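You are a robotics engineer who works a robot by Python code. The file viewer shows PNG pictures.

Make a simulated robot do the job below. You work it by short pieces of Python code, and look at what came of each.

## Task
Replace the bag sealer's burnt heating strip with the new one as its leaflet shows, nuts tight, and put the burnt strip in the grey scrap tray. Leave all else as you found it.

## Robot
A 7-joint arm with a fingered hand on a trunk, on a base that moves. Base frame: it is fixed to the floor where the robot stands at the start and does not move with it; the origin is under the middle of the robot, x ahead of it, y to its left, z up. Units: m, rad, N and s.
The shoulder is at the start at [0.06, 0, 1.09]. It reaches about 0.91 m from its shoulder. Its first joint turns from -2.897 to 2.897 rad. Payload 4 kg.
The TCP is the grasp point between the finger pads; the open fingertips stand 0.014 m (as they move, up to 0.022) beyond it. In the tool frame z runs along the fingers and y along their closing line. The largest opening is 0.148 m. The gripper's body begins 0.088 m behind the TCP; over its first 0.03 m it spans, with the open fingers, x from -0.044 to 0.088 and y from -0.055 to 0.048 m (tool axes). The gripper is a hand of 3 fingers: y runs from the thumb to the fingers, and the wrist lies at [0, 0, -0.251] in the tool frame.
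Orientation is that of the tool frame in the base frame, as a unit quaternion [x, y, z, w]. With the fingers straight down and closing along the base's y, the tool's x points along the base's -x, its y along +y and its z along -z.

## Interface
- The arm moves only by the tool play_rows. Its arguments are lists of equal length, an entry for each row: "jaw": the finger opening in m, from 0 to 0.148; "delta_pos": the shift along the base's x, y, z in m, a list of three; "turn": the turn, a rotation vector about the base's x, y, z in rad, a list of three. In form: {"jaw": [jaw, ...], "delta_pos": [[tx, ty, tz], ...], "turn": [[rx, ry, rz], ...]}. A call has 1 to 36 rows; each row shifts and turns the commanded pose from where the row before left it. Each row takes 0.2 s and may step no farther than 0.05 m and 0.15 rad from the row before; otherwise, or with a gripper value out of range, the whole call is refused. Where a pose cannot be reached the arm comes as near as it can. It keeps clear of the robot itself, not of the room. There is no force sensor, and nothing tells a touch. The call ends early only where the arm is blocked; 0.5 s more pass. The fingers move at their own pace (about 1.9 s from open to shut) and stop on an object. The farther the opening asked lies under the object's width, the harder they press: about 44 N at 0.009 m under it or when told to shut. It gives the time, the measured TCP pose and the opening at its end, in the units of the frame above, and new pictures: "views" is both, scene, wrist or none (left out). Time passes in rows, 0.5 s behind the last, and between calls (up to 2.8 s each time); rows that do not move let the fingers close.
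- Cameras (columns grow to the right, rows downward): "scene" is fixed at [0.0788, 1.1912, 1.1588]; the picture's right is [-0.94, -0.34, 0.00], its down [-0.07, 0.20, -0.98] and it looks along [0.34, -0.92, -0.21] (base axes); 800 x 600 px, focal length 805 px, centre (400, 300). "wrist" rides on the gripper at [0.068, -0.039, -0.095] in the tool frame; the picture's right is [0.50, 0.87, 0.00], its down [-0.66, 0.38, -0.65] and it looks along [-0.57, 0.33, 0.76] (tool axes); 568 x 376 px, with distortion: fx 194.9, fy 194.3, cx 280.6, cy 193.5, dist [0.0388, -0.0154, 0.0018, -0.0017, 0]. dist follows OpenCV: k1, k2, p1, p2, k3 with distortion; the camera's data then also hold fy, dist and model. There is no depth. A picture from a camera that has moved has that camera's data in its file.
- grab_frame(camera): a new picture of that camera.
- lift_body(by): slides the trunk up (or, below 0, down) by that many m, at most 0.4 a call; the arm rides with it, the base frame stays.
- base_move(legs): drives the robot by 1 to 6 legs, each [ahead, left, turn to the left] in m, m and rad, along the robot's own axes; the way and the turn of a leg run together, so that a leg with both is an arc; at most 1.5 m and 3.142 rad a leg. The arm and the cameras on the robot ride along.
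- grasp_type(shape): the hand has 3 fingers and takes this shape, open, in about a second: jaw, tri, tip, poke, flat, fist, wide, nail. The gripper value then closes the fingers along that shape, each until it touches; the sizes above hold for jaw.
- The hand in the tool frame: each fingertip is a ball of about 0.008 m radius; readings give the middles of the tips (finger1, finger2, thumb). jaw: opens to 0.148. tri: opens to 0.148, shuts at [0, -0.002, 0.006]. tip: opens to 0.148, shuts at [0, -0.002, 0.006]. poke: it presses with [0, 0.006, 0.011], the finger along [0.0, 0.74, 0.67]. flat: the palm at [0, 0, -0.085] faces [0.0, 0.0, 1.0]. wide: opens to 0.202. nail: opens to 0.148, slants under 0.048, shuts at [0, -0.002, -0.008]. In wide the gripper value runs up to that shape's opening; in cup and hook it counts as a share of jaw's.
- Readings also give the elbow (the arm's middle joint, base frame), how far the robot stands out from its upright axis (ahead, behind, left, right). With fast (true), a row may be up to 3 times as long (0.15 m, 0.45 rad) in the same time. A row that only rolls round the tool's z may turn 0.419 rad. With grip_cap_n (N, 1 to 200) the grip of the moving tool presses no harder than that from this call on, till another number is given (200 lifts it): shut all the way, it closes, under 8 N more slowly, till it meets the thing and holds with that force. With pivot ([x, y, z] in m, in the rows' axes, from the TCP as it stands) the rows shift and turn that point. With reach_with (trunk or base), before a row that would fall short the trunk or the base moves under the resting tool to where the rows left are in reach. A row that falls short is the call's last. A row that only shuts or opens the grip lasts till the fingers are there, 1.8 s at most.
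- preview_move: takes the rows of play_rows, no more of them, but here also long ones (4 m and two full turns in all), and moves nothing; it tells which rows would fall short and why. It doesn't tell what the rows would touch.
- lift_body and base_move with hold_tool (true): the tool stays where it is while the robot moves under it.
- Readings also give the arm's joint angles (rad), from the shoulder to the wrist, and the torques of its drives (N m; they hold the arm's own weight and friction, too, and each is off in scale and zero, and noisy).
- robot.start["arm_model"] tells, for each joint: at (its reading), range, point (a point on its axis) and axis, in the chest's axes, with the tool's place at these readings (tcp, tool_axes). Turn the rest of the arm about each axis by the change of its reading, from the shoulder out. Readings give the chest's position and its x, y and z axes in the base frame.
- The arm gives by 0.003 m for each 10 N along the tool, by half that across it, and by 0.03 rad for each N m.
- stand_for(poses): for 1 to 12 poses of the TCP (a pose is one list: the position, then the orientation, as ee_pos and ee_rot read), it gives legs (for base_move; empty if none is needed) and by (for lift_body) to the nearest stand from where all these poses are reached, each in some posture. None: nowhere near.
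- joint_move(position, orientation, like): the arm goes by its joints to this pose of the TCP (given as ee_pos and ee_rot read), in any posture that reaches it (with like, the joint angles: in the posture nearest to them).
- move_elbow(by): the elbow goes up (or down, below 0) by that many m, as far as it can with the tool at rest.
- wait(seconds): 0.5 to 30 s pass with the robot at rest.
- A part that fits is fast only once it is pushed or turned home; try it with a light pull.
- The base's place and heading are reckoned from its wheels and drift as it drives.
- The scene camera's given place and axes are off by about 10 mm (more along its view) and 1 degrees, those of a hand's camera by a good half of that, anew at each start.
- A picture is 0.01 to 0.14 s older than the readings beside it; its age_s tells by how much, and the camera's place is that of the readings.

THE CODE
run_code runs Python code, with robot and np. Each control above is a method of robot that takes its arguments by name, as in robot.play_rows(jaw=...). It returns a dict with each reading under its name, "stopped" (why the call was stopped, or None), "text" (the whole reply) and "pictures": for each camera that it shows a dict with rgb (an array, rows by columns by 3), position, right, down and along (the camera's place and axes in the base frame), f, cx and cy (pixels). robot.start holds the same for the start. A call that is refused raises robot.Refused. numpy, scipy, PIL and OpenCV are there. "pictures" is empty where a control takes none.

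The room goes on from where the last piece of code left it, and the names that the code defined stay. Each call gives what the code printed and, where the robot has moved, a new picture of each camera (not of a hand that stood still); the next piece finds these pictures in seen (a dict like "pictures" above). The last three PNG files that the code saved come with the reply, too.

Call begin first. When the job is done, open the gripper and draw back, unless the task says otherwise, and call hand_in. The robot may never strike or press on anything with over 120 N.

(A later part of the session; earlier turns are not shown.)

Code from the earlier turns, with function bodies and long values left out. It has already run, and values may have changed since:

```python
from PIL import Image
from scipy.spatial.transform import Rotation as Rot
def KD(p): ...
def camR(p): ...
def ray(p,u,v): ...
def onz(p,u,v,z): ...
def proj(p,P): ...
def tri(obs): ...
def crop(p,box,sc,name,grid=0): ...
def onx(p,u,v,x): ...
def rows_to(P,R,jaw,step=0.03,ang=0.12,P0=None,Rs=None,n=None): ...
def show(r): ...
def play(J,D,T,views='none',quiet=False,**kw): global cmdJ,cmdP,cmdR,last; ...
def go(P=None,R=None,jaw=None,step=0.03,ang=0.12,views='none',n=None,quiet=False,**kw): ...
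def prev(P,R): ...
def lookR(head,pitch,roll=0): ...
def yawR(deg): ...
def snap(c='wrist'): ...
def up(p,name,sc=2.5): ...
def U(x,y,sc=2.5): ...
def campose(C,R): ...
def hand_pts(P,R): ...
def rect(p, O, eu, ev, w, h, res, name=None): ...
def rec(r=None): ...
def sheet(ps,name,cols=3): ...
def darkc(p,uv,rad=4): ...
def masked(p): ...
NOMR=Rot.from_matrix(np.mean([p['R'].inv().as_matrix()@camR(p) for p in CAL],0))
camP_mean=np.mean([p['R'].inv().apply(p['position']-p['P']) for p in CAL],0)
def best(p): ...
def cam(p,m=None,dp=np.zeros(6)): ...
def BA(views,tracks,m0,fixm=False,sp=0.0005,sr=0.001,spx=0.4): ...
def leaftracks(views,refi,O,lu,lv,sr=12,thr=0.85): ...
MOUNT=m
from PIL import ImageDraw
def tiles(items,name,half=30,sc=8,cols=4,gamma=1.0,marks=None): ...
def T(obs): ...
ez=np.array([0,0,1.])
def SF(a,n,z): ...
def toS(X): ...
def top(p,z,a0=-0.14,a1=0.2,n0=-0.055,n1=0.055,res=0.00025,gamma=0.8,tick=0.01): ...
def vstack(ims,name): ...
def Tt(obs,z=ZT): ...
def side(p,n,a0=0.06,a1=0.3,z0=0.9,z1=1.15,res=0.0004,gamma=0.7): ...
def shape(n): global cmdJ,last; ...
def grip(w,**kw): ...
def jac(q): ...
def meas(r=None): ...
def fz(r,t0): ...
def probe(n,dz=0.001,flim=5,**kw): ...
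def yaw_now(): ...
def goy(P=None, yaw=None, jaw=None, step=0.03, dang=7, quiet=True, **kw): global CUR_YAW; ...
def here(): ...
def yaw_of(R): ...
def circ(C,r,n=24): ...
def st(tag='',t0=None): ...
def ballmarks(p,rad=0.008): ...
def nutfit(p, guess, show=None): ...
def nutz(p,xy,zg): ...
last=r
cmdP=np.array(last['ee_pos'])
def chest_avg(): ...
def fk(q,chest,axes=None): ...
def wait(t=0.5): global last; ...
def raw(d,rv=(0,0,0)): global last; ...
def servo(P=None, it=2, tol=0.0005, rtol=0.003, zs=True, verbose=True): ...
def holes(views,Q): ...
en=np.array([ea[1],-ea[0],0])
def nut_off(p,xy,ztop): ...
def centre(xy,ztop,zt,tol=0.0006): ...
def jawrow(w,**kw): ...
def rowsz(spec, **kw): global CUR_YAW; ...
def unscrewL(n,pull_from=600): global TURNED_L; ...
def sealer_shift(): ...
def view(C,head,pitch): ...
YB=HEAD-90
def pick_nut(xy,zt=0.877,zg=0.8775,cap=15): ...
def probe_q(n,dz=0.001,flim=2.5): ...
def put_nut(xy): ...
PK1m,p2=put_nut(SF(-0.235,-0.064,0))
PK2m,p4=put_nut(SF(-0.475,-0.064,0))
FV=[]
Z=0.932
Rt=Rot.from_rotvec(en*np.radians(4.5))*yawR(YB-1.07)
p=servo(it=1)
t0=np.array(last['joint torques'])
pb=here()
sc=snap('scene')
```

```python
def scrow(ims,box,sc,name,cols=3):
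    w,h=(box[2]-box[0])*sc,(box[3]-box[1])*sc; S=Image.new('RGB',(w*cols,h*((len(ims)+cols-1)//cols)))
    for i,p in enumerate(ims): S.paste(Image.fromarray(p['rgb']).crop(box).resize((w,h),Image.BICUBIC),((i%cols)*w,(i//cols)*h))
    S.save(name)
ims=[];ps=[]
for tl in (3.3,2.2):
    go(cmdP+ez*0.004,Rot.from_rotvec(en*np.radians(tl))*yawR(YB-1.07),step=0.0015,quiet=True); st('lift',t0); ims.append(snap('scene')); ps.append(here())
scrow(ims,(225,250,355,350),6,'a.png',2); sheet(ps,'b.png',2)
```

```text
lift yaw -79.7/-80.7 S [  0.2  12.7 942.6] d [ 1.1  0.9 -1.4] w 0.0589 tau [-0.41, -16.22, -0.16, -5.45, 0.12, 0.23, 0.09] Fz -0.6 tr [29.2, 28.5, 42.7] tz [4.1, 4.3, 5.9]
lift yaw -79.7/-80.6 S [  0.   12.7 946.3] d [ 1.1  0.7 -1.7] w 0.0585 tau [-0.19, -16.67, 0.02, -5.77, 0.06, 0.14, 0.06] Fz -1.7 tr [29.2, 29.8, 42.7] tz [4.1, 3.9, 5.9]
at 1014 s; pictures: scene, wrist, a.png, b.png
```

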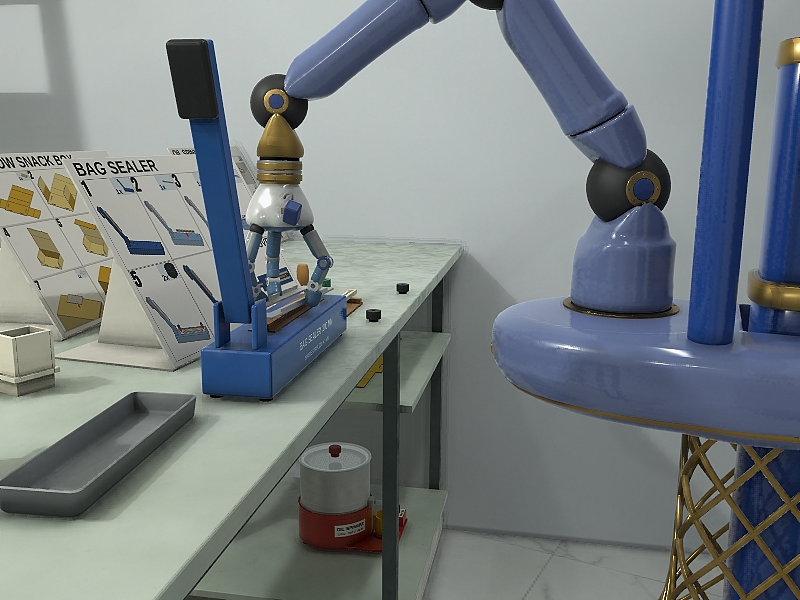

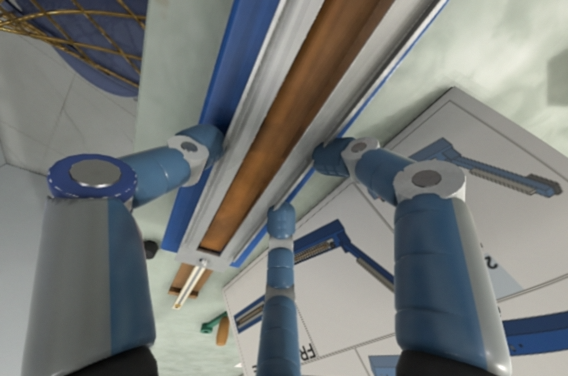

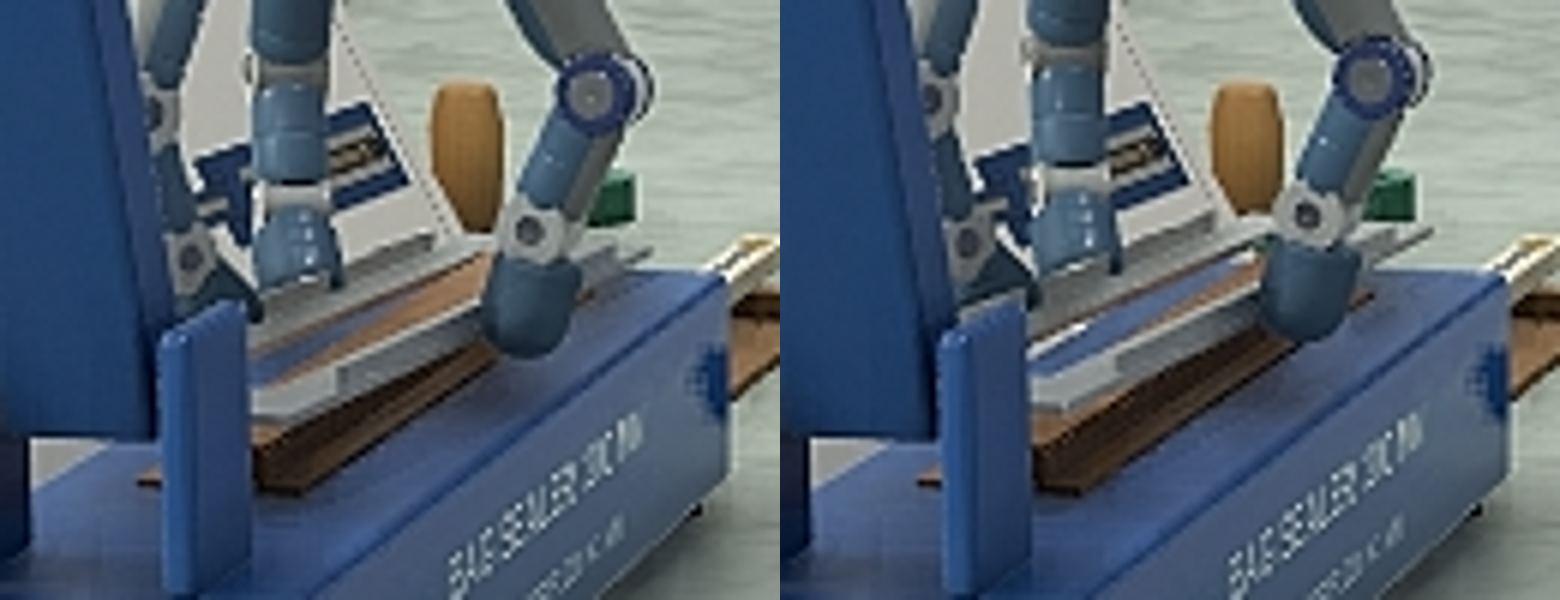

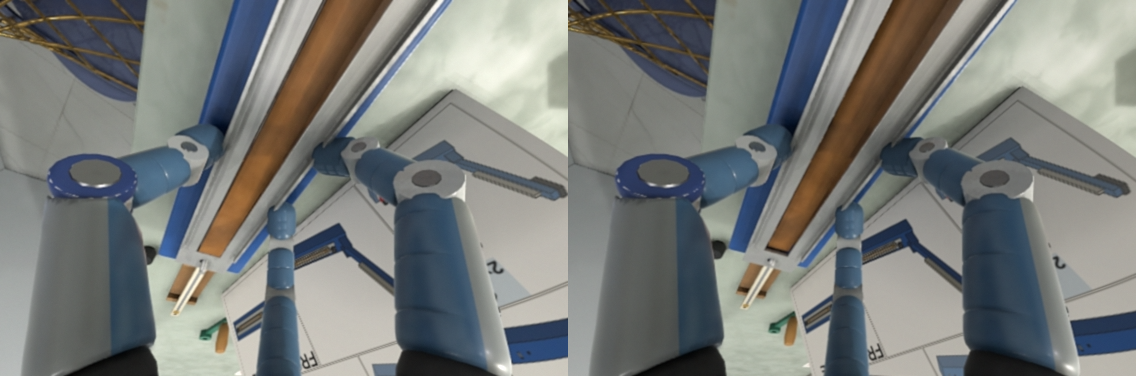

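```python
ims=[];ps=[]
for tl,dz in ((1.1,0.004),(0,0.004),(0,0.005),(0,0.012)):
    go(cmdP+ez*dz,Rot.from_rotvec(en*np.radians(tl))*yawR(YB-1.07),step=0.0015,quiet=True); st('lift',t0); ims.append(snap('scene')); ps.append(here())
    if last['grip_width']<0.056: break
scrow(ims,(225,240,355,340),6,'a.png',2); sheet(ps,'b.png',2)
```

```text
lift yaw -79.7/-80.6 S [  0.7  11.7 949.4] d [ 0.   1.3 -2.6] w 0.0583 tau [-0.61, -17.01, -0.22, -5.28, 0.1, 0.19, 0.12] Fz -0.6 tr [29.2, 29.8, 42.7] tz [4.1, 4.7, 5.9]
lift yaw -79.7/-80.9 S [ -0.4  12.  953.9] d [ 0.5  0.2 -2.1] w 0.0585 tau [-0.32, -16.81, -0.18, -5.83, 0.02, 0.14, 0.03] Fz -1.9 tr [29.2, 29.8, 42.7] tz [4.1, 4.7, 5.9]
lift yaw -79.7/-81.0 S [  0.2  11.1 958.2] d [-0.5  0.6 -2.8] w 0.0585 tau [-0.17, -16.36, -0.06, -5.89, 0.0, 0.15, 0.0] Fz -1.9 tr [29.2, 29.8, 42.7] tz [4.1, 4.7, 5.9]
lift yaw -79.7/-81.0 S [  1.1  11.4 970.7] d [-0.4  1.5 -2.3] w 0.0585 tau [-0.41, -16.5, -0.1, -5.92, 0.0, 0.17, 0.03] Fz -2.0 tr [29.2, 29.8, 42.7] tz [4.1, 4.7, 5.9]
at 1021 s; pictures: scene, wrist, a.png, b.png
```

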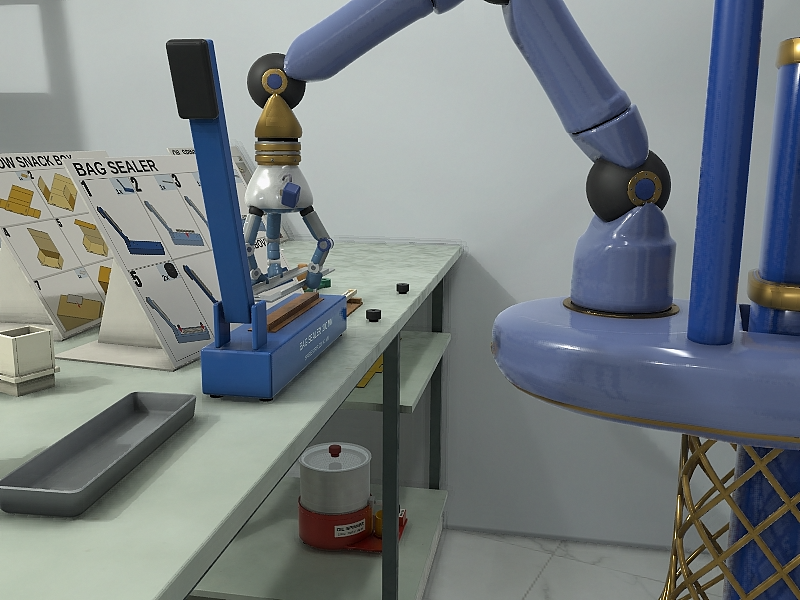

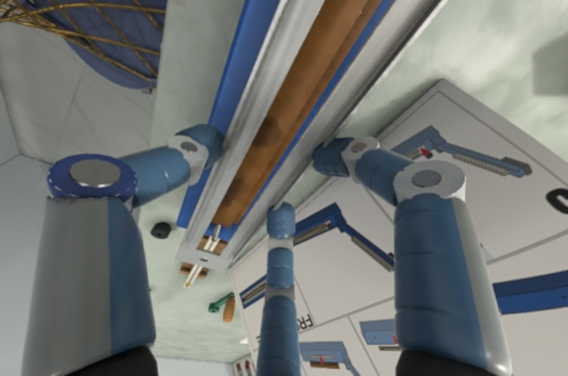

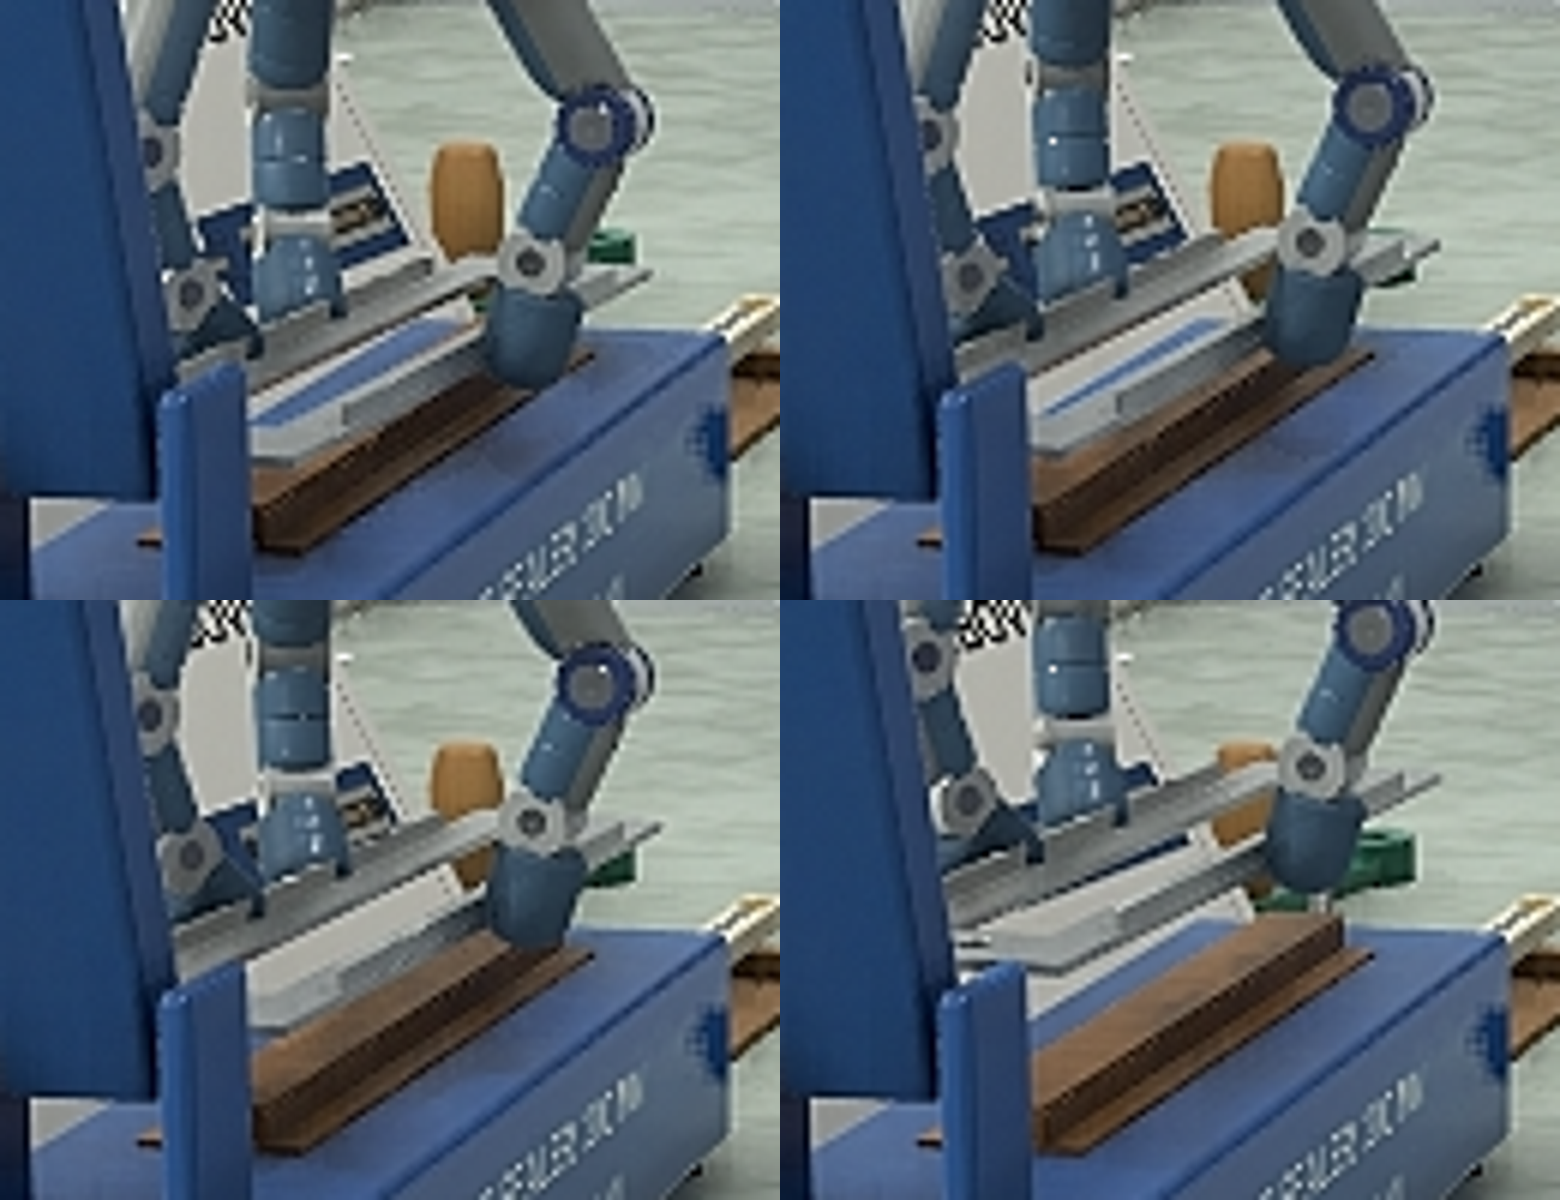

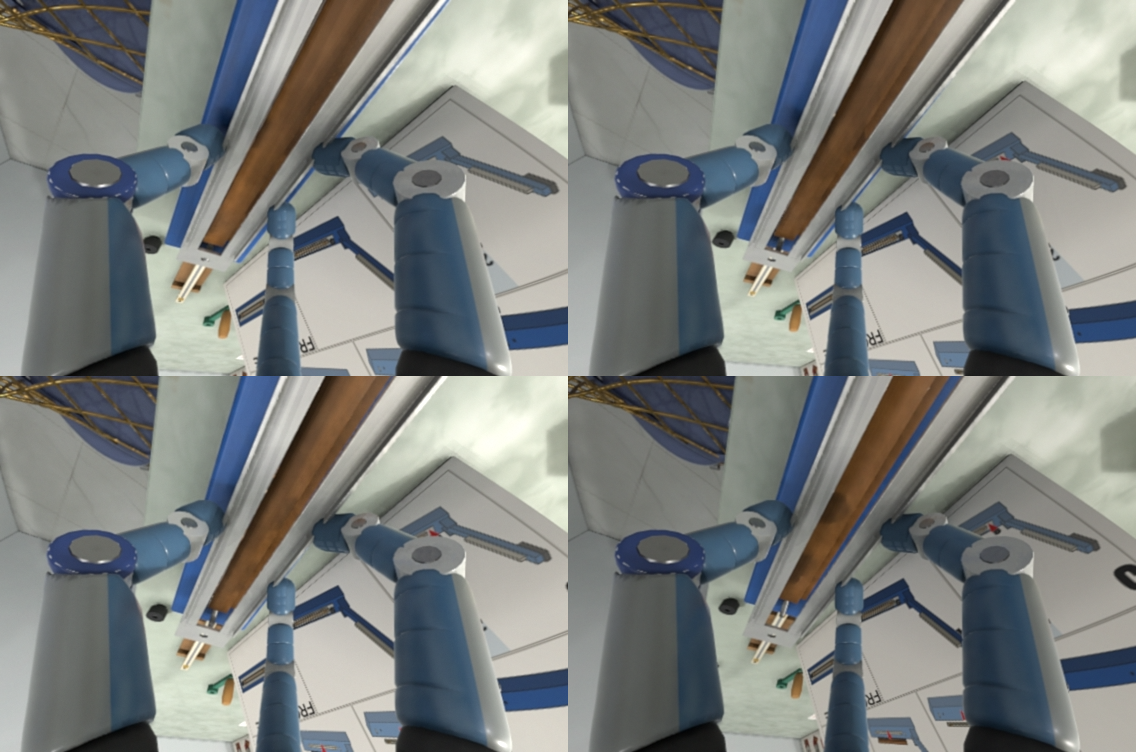

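```python
CUR_YAW=YB-1.07
def toolcam(p):
    q=dict(p); q['position']=camP_mean+MOUNT[:3]; M=(NOMR*Rot.from_rotvec(MOUNT[3:])).as_matrix(); q['right'],q['down'],q['along']=M.T; return q
# object axes: X along a, Y along -n ... use (a,n,z) with z up; nominal hold at yaw YB: tool x=a, tool y=n, tool z=-z
def obj2tool(x,pts):
    pts=np.array(pts,float)*np.array([1,1,-1.]); return Rot.from_rotvec(x[3:]).apply(pts)+x[:3]
def seg(a,b,n=20): return np.linspace(a,b,n)
def rectpts(a,n,z,k=40): return np.vstack([seg((-a,-n,z),(a,-n,z),k),seg((-a,n,z),(a,n,z),k),seg((-a,-n,z),(-a,n,z),8),seg((a,-n,z),(a,n,z),8)])
FRAME=np.vstack([rectpts(0.134,0.024,0),rectpts(0.1065,0.011,0),circ([-0.12,0,0],0.0035,10),circ([0.12,0,0],0.0035,10),seg((-.1,.024,.005),(.1,.024,.005),30),seg((-.1,-.024,.005),(.1,-.024,.005),30)])
def overlay(p,sets,name,box=(150,0,480,300),sc=4,gamma=0.8):
    im=Image.fromarray((255*(p['rgb']/255.)**gamma).astype('u1')).crop(box); im=im.resize((im.width*sc,im.height*sc),Image.BICUBIC); d=ImageDraw.Draw(im)
    for c,pts,col in sets:
        pts=np.atleast_2d(pts); cc=(pts-c['position'])@camR(c); ok=(cc[:,2]>0.02)&(np.hypot(cc[:,0],cc[:,1])/cc[:,2]<1.8)
        if ok.any():
            for u,v in proj(c,pts[ok]):
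                X=(u-box[0]+.5)*sc;Y=(v-box[1]+.5)*sc; d.ellipse([X-1.5,Y-1.5,X+1.5,Y+1.5],fill=col)
    for x in range((box[0]//20+1)*20,box[2],20): X=(x-box[0]+.5)*sc; d.line([X,0,X,6],fill='red'); d.text((X+2,6),str(x),fill='red')
    for y in range((box[1]//20+1)*20,box[3],20): Y=(y-box[1]+.5)*sc; d.line([0,Y,6,Y],fill='red'); d.text((8,Y-5),str(y),fill='red')
    if name: im.save(name)
    return im
p=ps[-1]; xf=np.array([0,-0.0133,0.005,0,0,0.]); _=overlay(p,[(toolcam(p),obj2tool(xf,FRAME),'lime')],'a.png')
```

```text
at 1021 s; pictures: a.png
```

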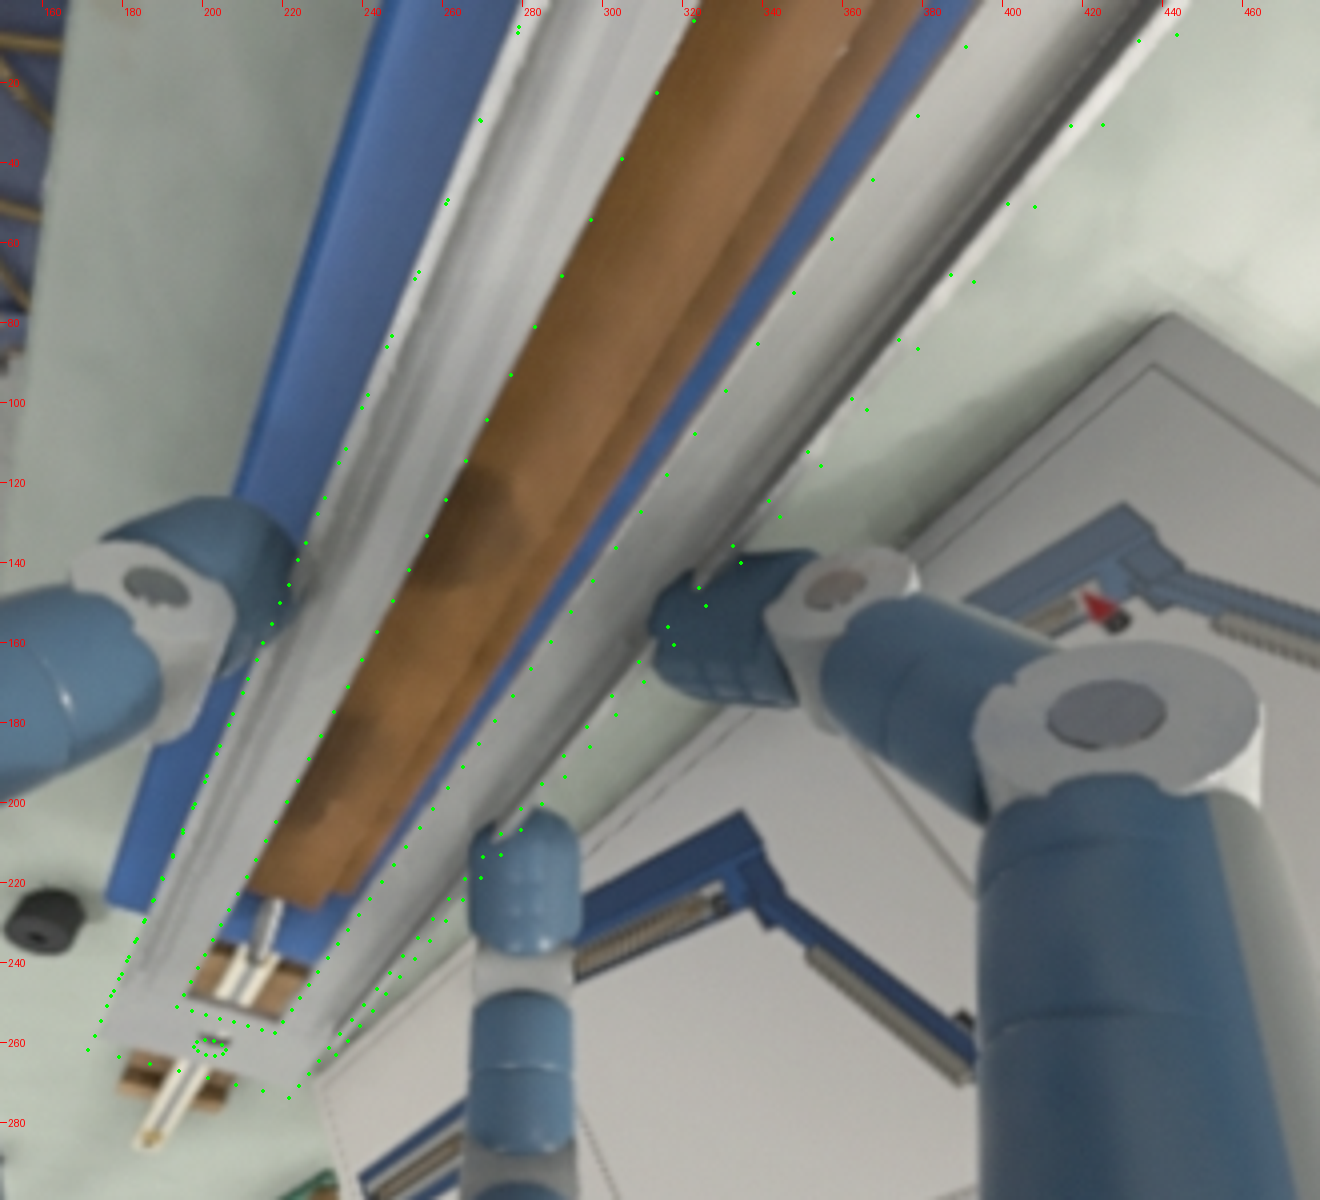

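```python
FC=(PK1m+PK2m)/2; FCs=toS(FC)
goy(SF(-0.1,-0.005,0.975),step=0.008); goy(SF(FCs[0],FCs[1]+0.0135,0.965),YB-0.3,step=0.01); print(last['grip_width'])
goy([cmdP[0],cmdP[1],0.895],step=0.006); p=servo(it=1)
_=overlay(p,[(toolcam(p),obj2tool(xf,FRAME),'lime'),(cam(p),np.vstack([circ(PK1m,0.012),circ(PK2m,0.012)]),'red')],'a.png',sc=3)
sc=snap('scene'); crop(sc,(320,250,440,340),8,'b.png')
```

```text
0.0585
servo res mm [-0.8  0.2 -0.4] rot [ 0.0049 -0.002  -0.0022]
at 1034 s; pictures: scene, wrist, a.png, b.png
```

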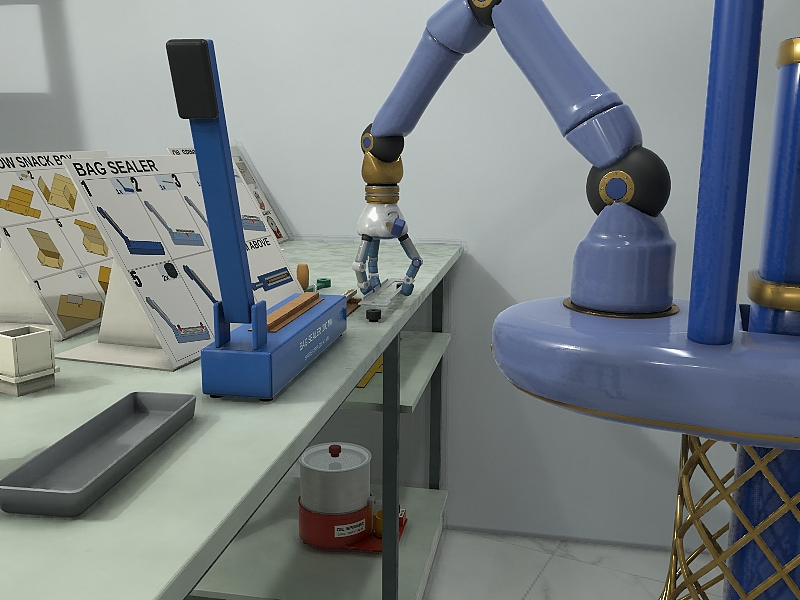

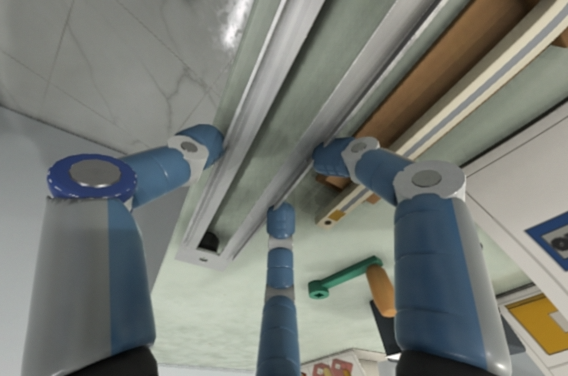

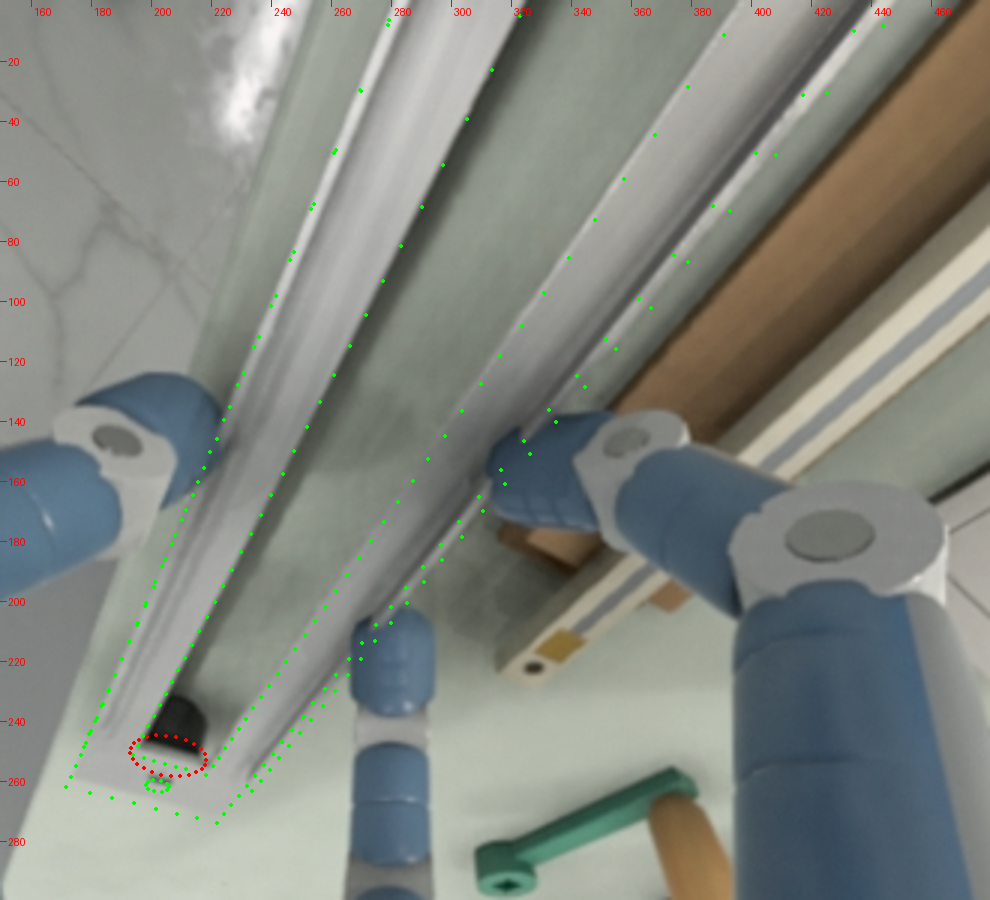

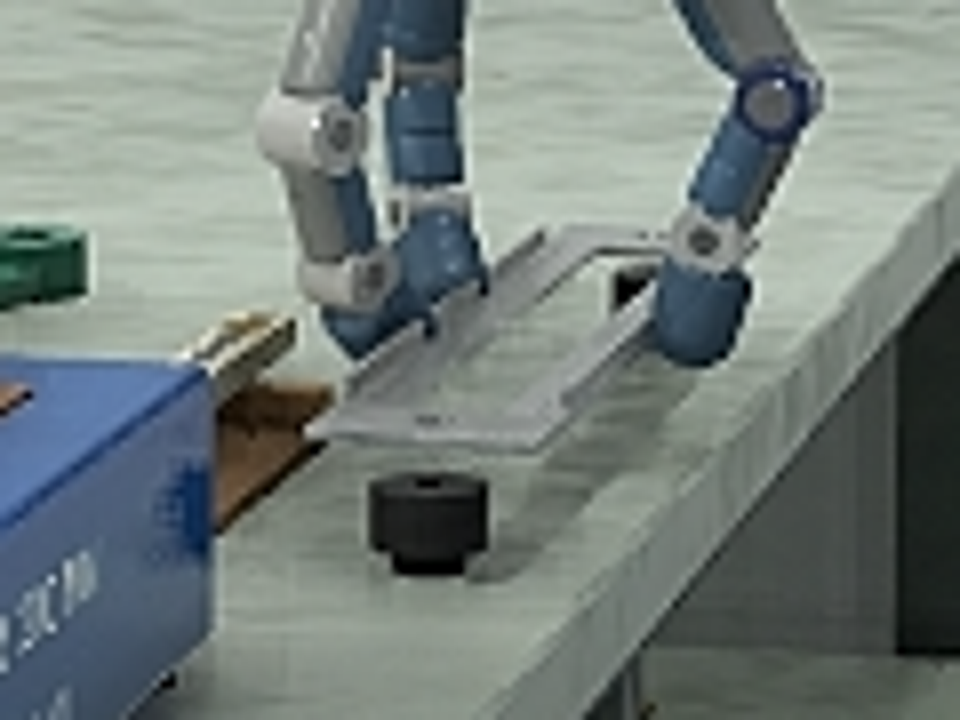

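```python
goy(cmdP-ez*0.006,step=0.002); probe(10,flim=2.2)
sc1=snap('scene'); scrow([sc1],(320,250,440,340),6,'a.png',1)
```

```text
cmdz 888.0 z 886.7 d -1.3 Fz -0.0 [-0.77, -16.2, -0.67, -4.5, -0.05, 0.12, 0.07] tipz [4.1, 4.7, 5.9]
cmdz 887.0 z 886.2 d -0.8 Fz 0.5 [-0.97, -14.46, -0.33, -4.71, 0.12, -0.01, 0.06] tipz [4.1, 4.7, 6.3]
cmdz 886.0 z 886.7 d 0.7 Fz 3.1 [-0.19, -13.93, -0.07, -3.96, 0.19, -0.13, -0.02] tipz [4.1, 4.7, 6.3]
at 1037 s; pictures: scene, wrist, a.png
```

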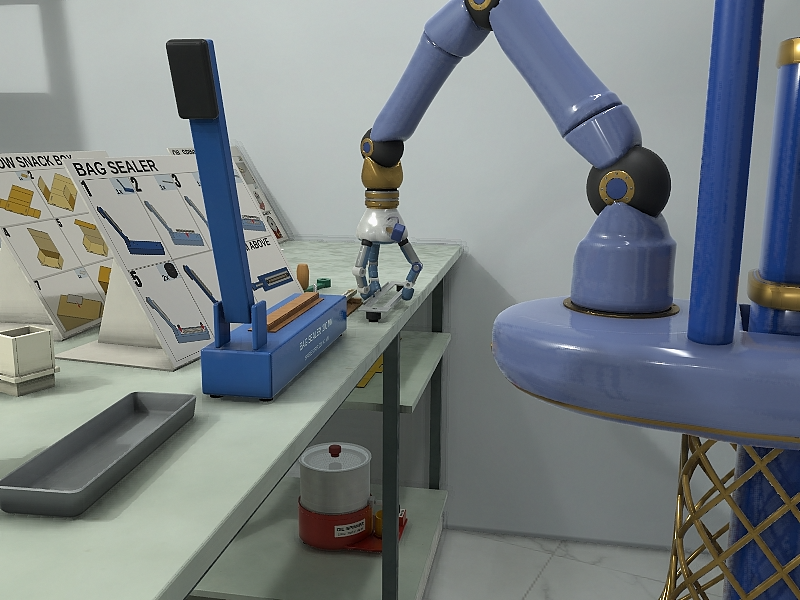

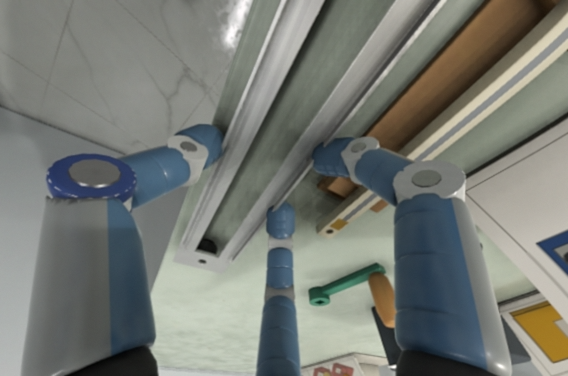

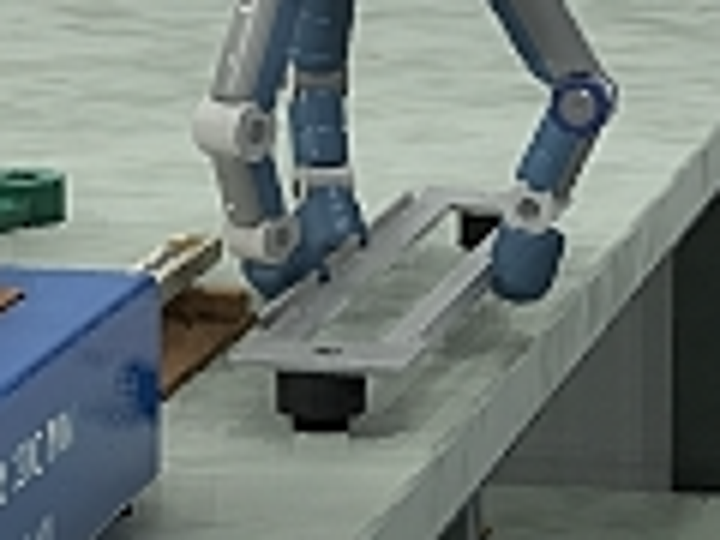

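```python
goy(cmdP+ez*0.0005); grip(0.082); goy(cmdP+ez*0.03,step=0.006); pk=here(); sc1=snap('scene'); goy(cmdP+ez*0.07,step=0.02); grip(0.12)
CV=[]
for P,y in [(SF(-0.15,0.0,0.99),-50),(SF(-0.08,0.0,0.98),-21),(SF(-0.06,0,0.98),35),(SF(0.04,-0.005,0.98),-5),(SF(0.045,-0.0,0.98),30)]:
    goy(P,y); CV.append(here())
vstack([top(p,0.922) for p in CV[1:]],'a.png'); scrow([sc1],(320,250,440,340),6,'b.png',1)
```

```text
grip 0.082 -> 0.0816 [[0.0419, 0.0239, 0.0062], [-0.0427, 0.0245, 0.0055], [0.0, -0.0493, 0.0064]]
grip 0.12 -> 0.1175 [[0.0586, 0.0346, 0.0059], [-0.0573, 0.0334, 0.0059], [0.0, -0.0683, 0.006]]
at 1055 s; pictures: scene, wrist, a.png, b.png
```

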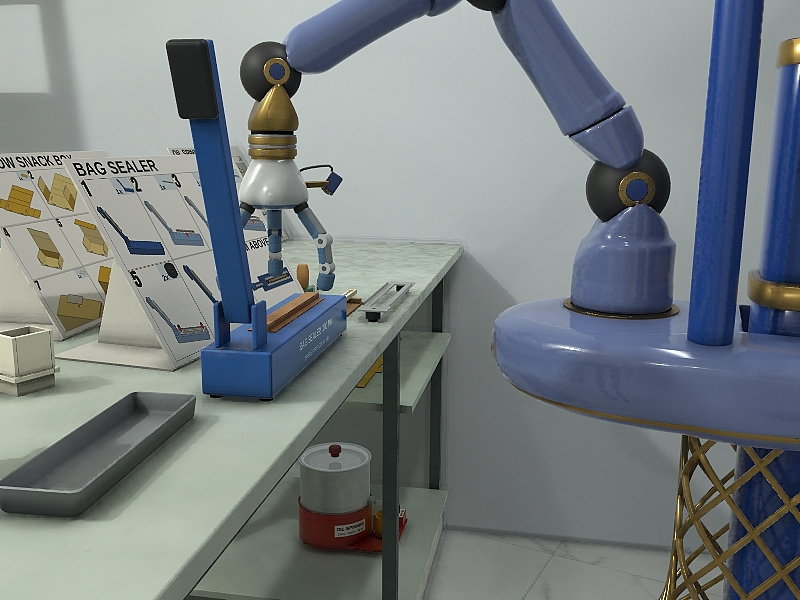

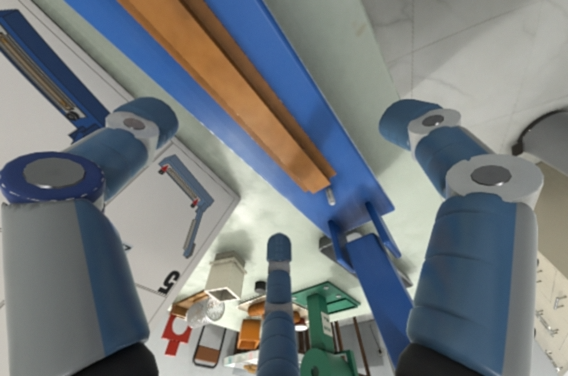

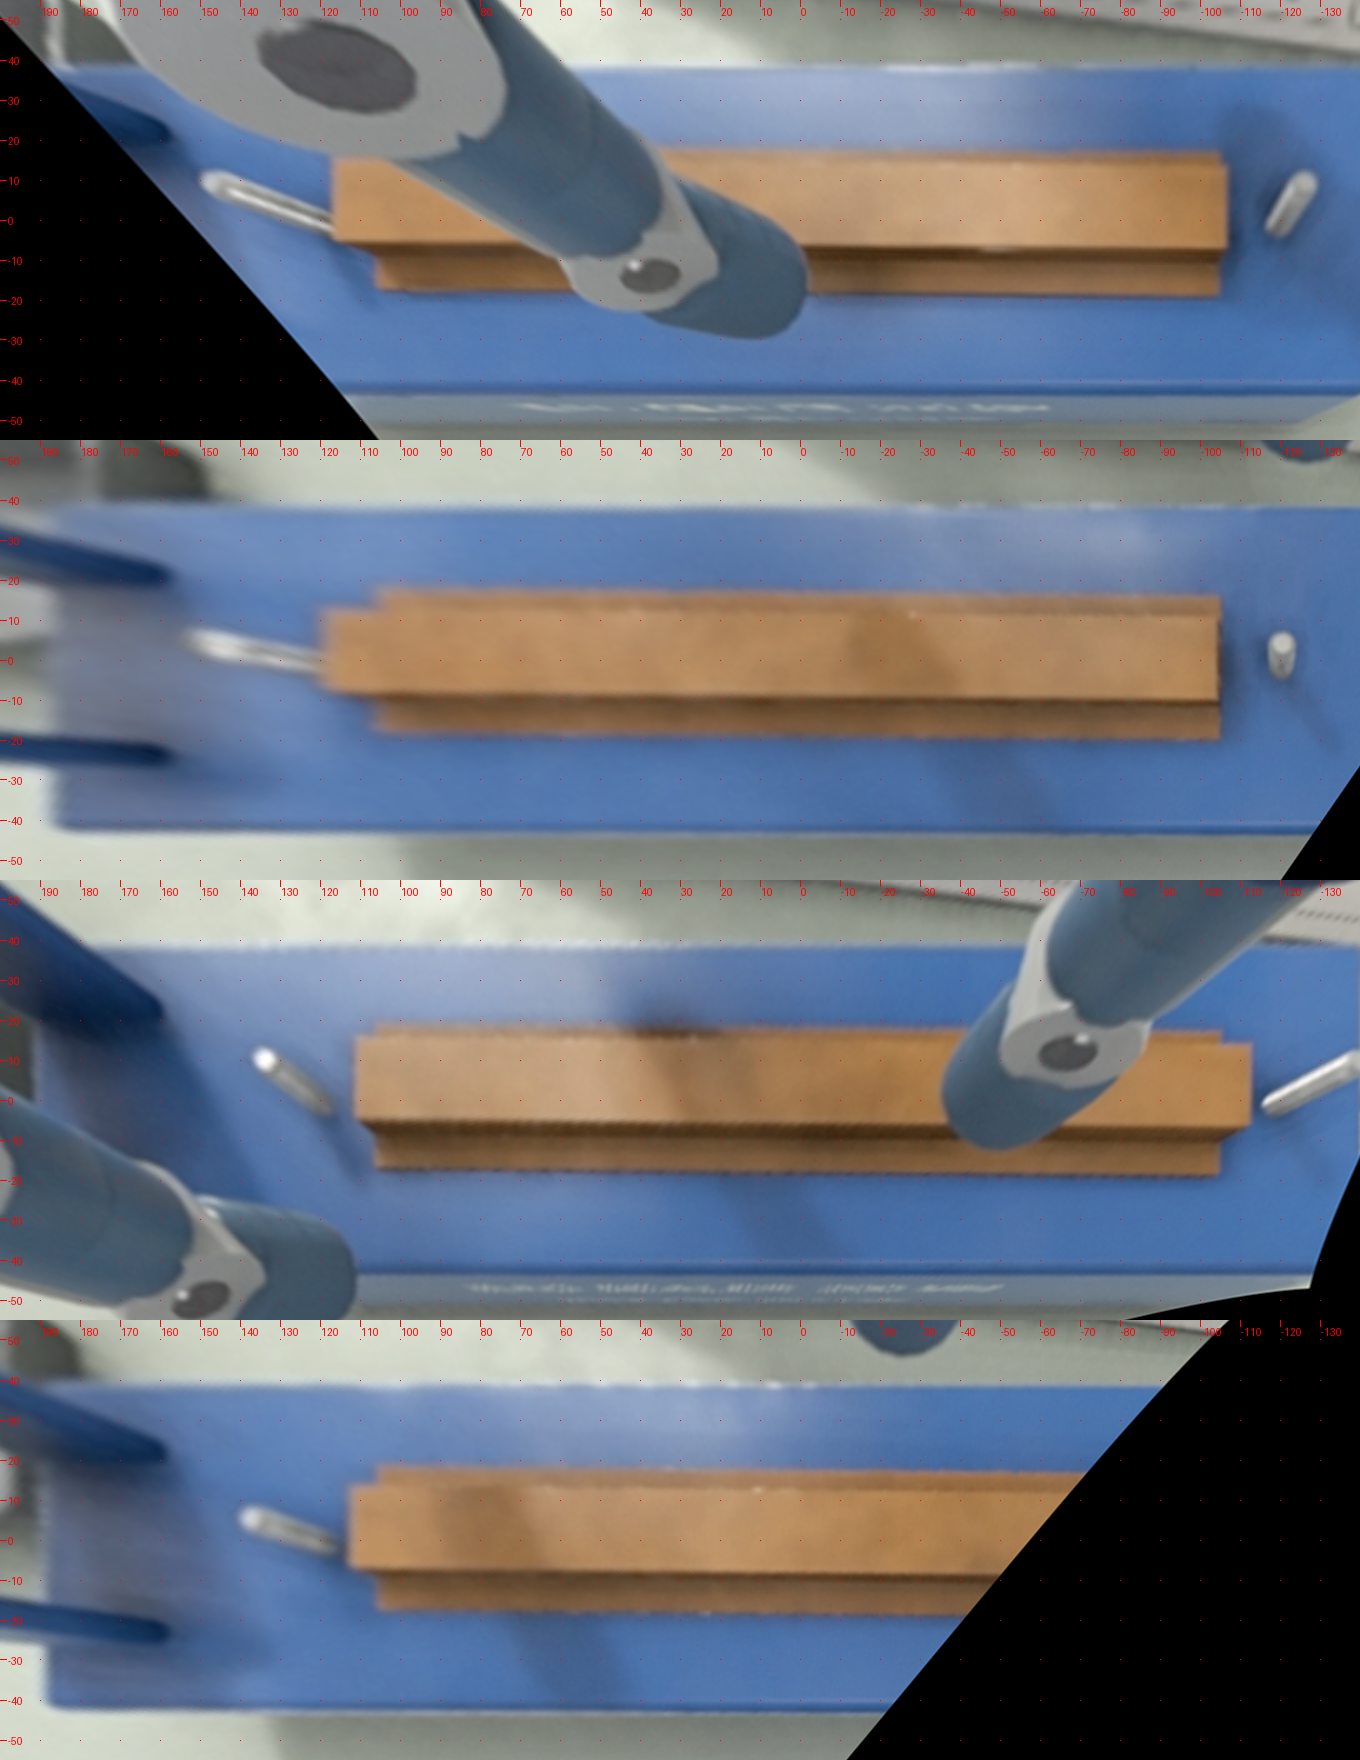

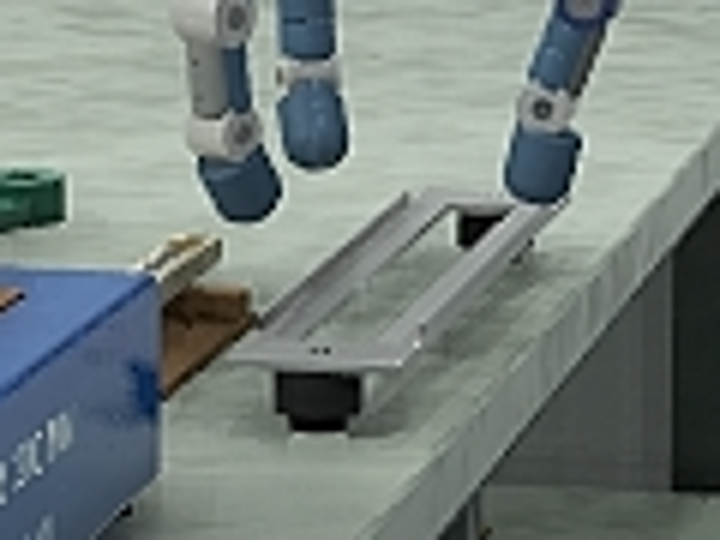

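```python
goy(SF(0,0.005,0.995),YB); shape('nail'); grip(0.04)
goy(SF(0,0.0055,0.945),step=0.01); p=servo(it=1)
goy(SF(0,0.0055,0.932),step=0.005); p=servo(it=1)
probe(14,flim=2.5); pa=here()
sc=snap('scene'); crop(sc,(235,260,345,345),9,'b.png'); overlay(pa,[],'a.png',box=(170,80,400,270),sc=4);
```

```text
nail 0.1466 [[0.0708, 0.0418, 0.0057], [-0.0709, 0.0413, 0.0062], [-0.0004, -0.0813, 0.0061]]
grip 0.04 -> 0.039 [[0.0239, 0.0145, -0.0084], [-0.024, 0.0138, -0.0078], [0.0006, -0.0275, -0.0086]]
servo res mm [ 1.  -0.2 -0.1] rot [-0.0051 -0.0013 -0.0049]
servo res mm [0.3 0.5 0.7] rot [0.0036 0.0012 0.0033]
cmdz 931.0 z 932.6 d 1.6 Fz -0.0 [-0.32, -15.61, -0.04, -5.46, 0.04, -0.01, 0.03] tipz [-8.4, -7.8, -8.6]
cmdz 930.0 z 930.7 d 0.7 Fz 1.4 [-0.16, -15.93, 0.0, -4.9, 0.03, 0.04, 0.03] tipz [-8.4, -7.8, -8.6]
cmdz 929.0 z 929.0 d 0.0 Fz 1.4 [-0.24, -15.42, -0.13, -4.99, 0.0, -0.01, 0.05] tipz [-8.4, -7.8, -8.6]
cmdz 928.0 z 928.5 d 0.5 Fz 0.7 [-0.32, -15.49, -0.04, -5.23, 0.04, 0.02, 0.04] tipz [-8.4, -7.8, -8.6]
cmdz 927.0 z 927.2 d 0.2 Fz 0.5 [-0.36, -15.55, -0.05, -5.28, 0.03, 0.01, 0.04] tipz [-8.4, -7.8, -8.6]
cmdz 926.0 z 926.7 d 0.7 Fz 0.9 [0.01, -15.74, -0.21, -5.1, 0.04, 0.03, -0.02] tipz [-8.4, -7.8, -8.6]
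cmdz 925.0 z 924.7 d -0.3 Fz 1.0 [-0.25, -16.0, -0.14, -5.03, 0.02, 0.04, 0.02] tipz [-8.4, -7.8, -8.6]
cmdz 924.0 z 923.2 d -0.8 Fz 0.7 [-0.22, -15.79, -0.18, -5.18, 0.03, 0.1, 0.02] tipz [-8.4, -7.8, -8.6]
cmdz 923.0 z 921.6 d -1.4 Fz 1.7 [-0.2, -16.01, -0.12, -4.78, 0.02, 0.01, 0.02] tipz [-8.4, -7.8, -8.6]
cmdz 922.0 z 922.1 d 0.1 Fz 1.2 [-0.22, -16.38, -0.15, -4.87, 0.02, 0.1, 0.01] tipz [-8.4, -7.8, -8.6]
cmdz 921.0 z 921.3 d 0.3 Fz 3.5 [-0.07, -14.58, -0.07, -4.41, 0.02, -0.04, 0.02] tipz [-8.4, -7.8, -8.6]
at 1074 s; pictures: scene, wrist, b.png, a.png
```

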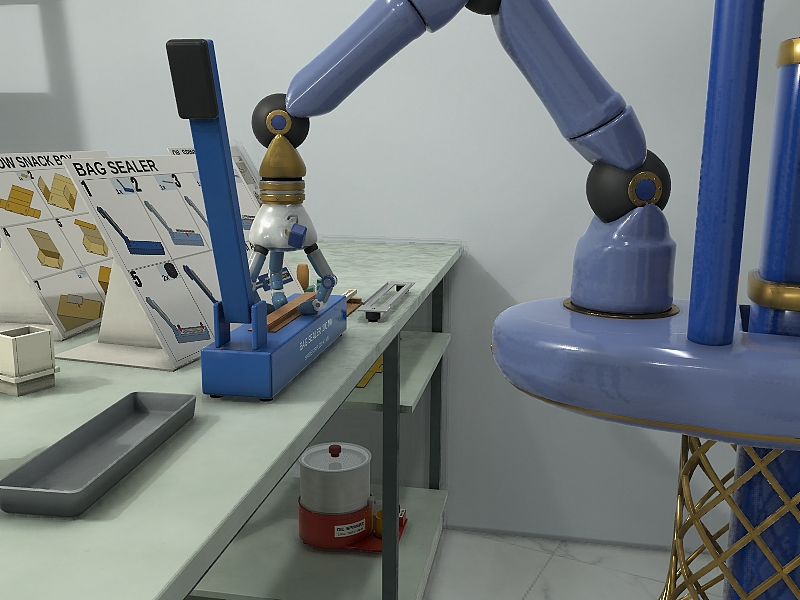

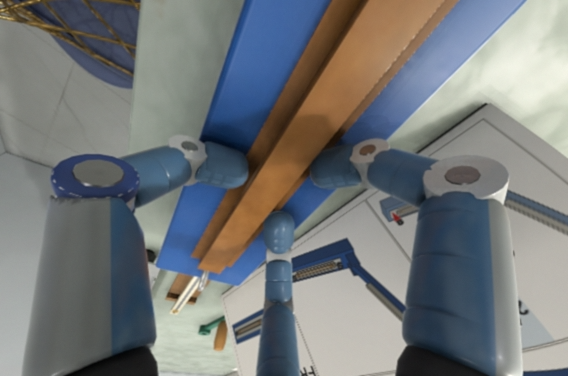

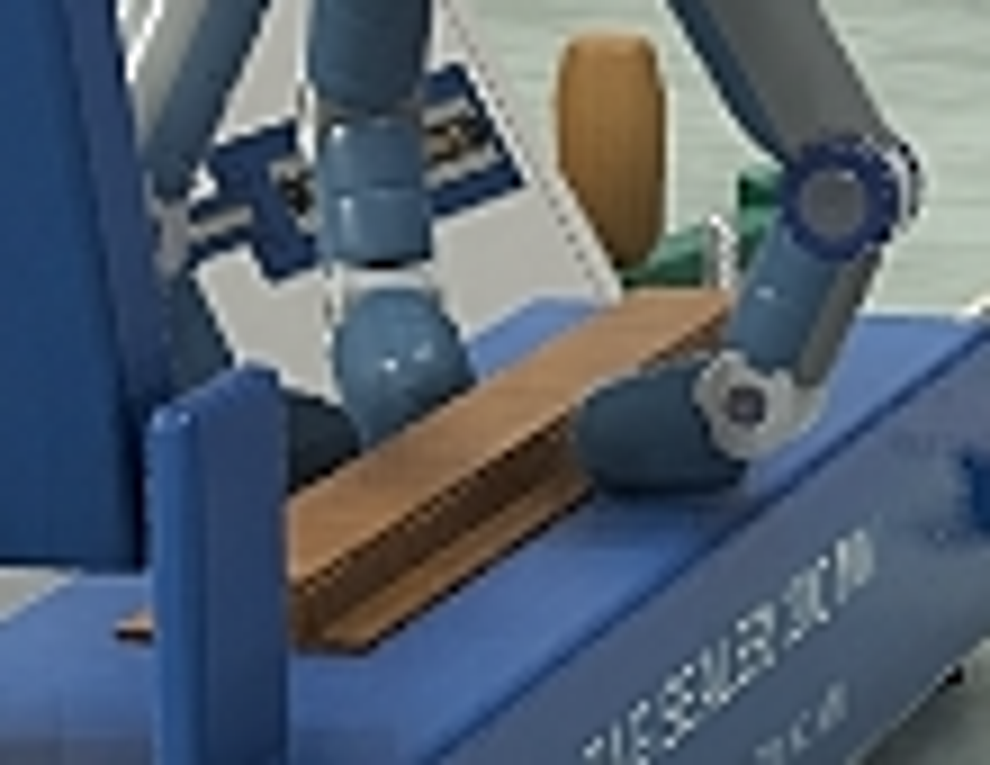

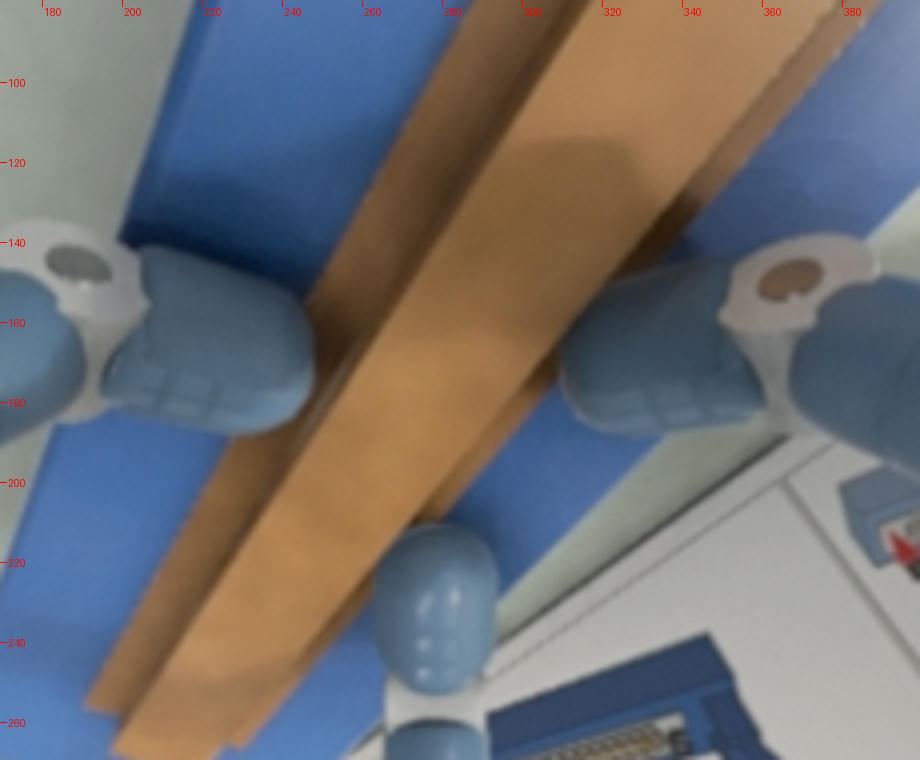

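```python
goy(cmdP+ez*0.0008); wait(.5); t0=np.array(last['joint torques'])
grip(0.0,grip_cap_n=5); wait(1); st('grip',t0); print(last['fingertips']); pb=here(); s1=snap('scene')
goy(cmdP+ez*0.005,step=0.002); st('lift',t0); print(last['fingertips']); pc=here(); s2=snap('scene')
scrow([s1,s2],(235,260,345,345),7,'b.png',2)
i1=overlay(pb,[],None,box=(170,80,400,280),sc=3);i2=overlay(pc,[],None,box=(170,80,400,280),sc=3); S=Image.new('RGB',(1380,600));S.paste(i1,(0,0));S.paste(i2,(690,0));S.save('a.png')
```

```text
grip 0.0 -> 0.0242 [[0.0106, 0.0082, -0.0071], [-0.0208, 0.0105, -0.0081], [0.0001, -0.0252, -0.0082]]
grip yaw -79.7/-79.4 S [  2.1   6.2 922.9] d [0.3 2.2 1.1] w 0.0203 tau [0.49, -15.0, -1.2, -3.32, -0.37, 0.74, 0.04] Fz 3.0 tr [11.5, 18.6, 22.7] tz [-8.1, -10.3, -7.6]
[[0.0077, 0.0085, -0.0081], [-0.0165, 0.0085, -0.0103], [0.0004, -0.0227, -0.0076]]
lift yaw -79.7/-79.5 S [  1.4   5.9 925.3] d [ 0.1  1.4 -1.5] w 0.0201 tau [0.6, -16.01, -1.33, -4.88, -0.43, 0.47, 0.03] Fz -1.9 tr [10.5, 17.8, 22.7] tz [-7.3, -10.0, -7.6]
[[0.0068, 0.008, -0.0073], [-0.0153, 0.0091, -0.01], [0.0004, -0.0227, -0.0076]]
at 1079 s; pictures: scene, wrist, b.png, a.png
```

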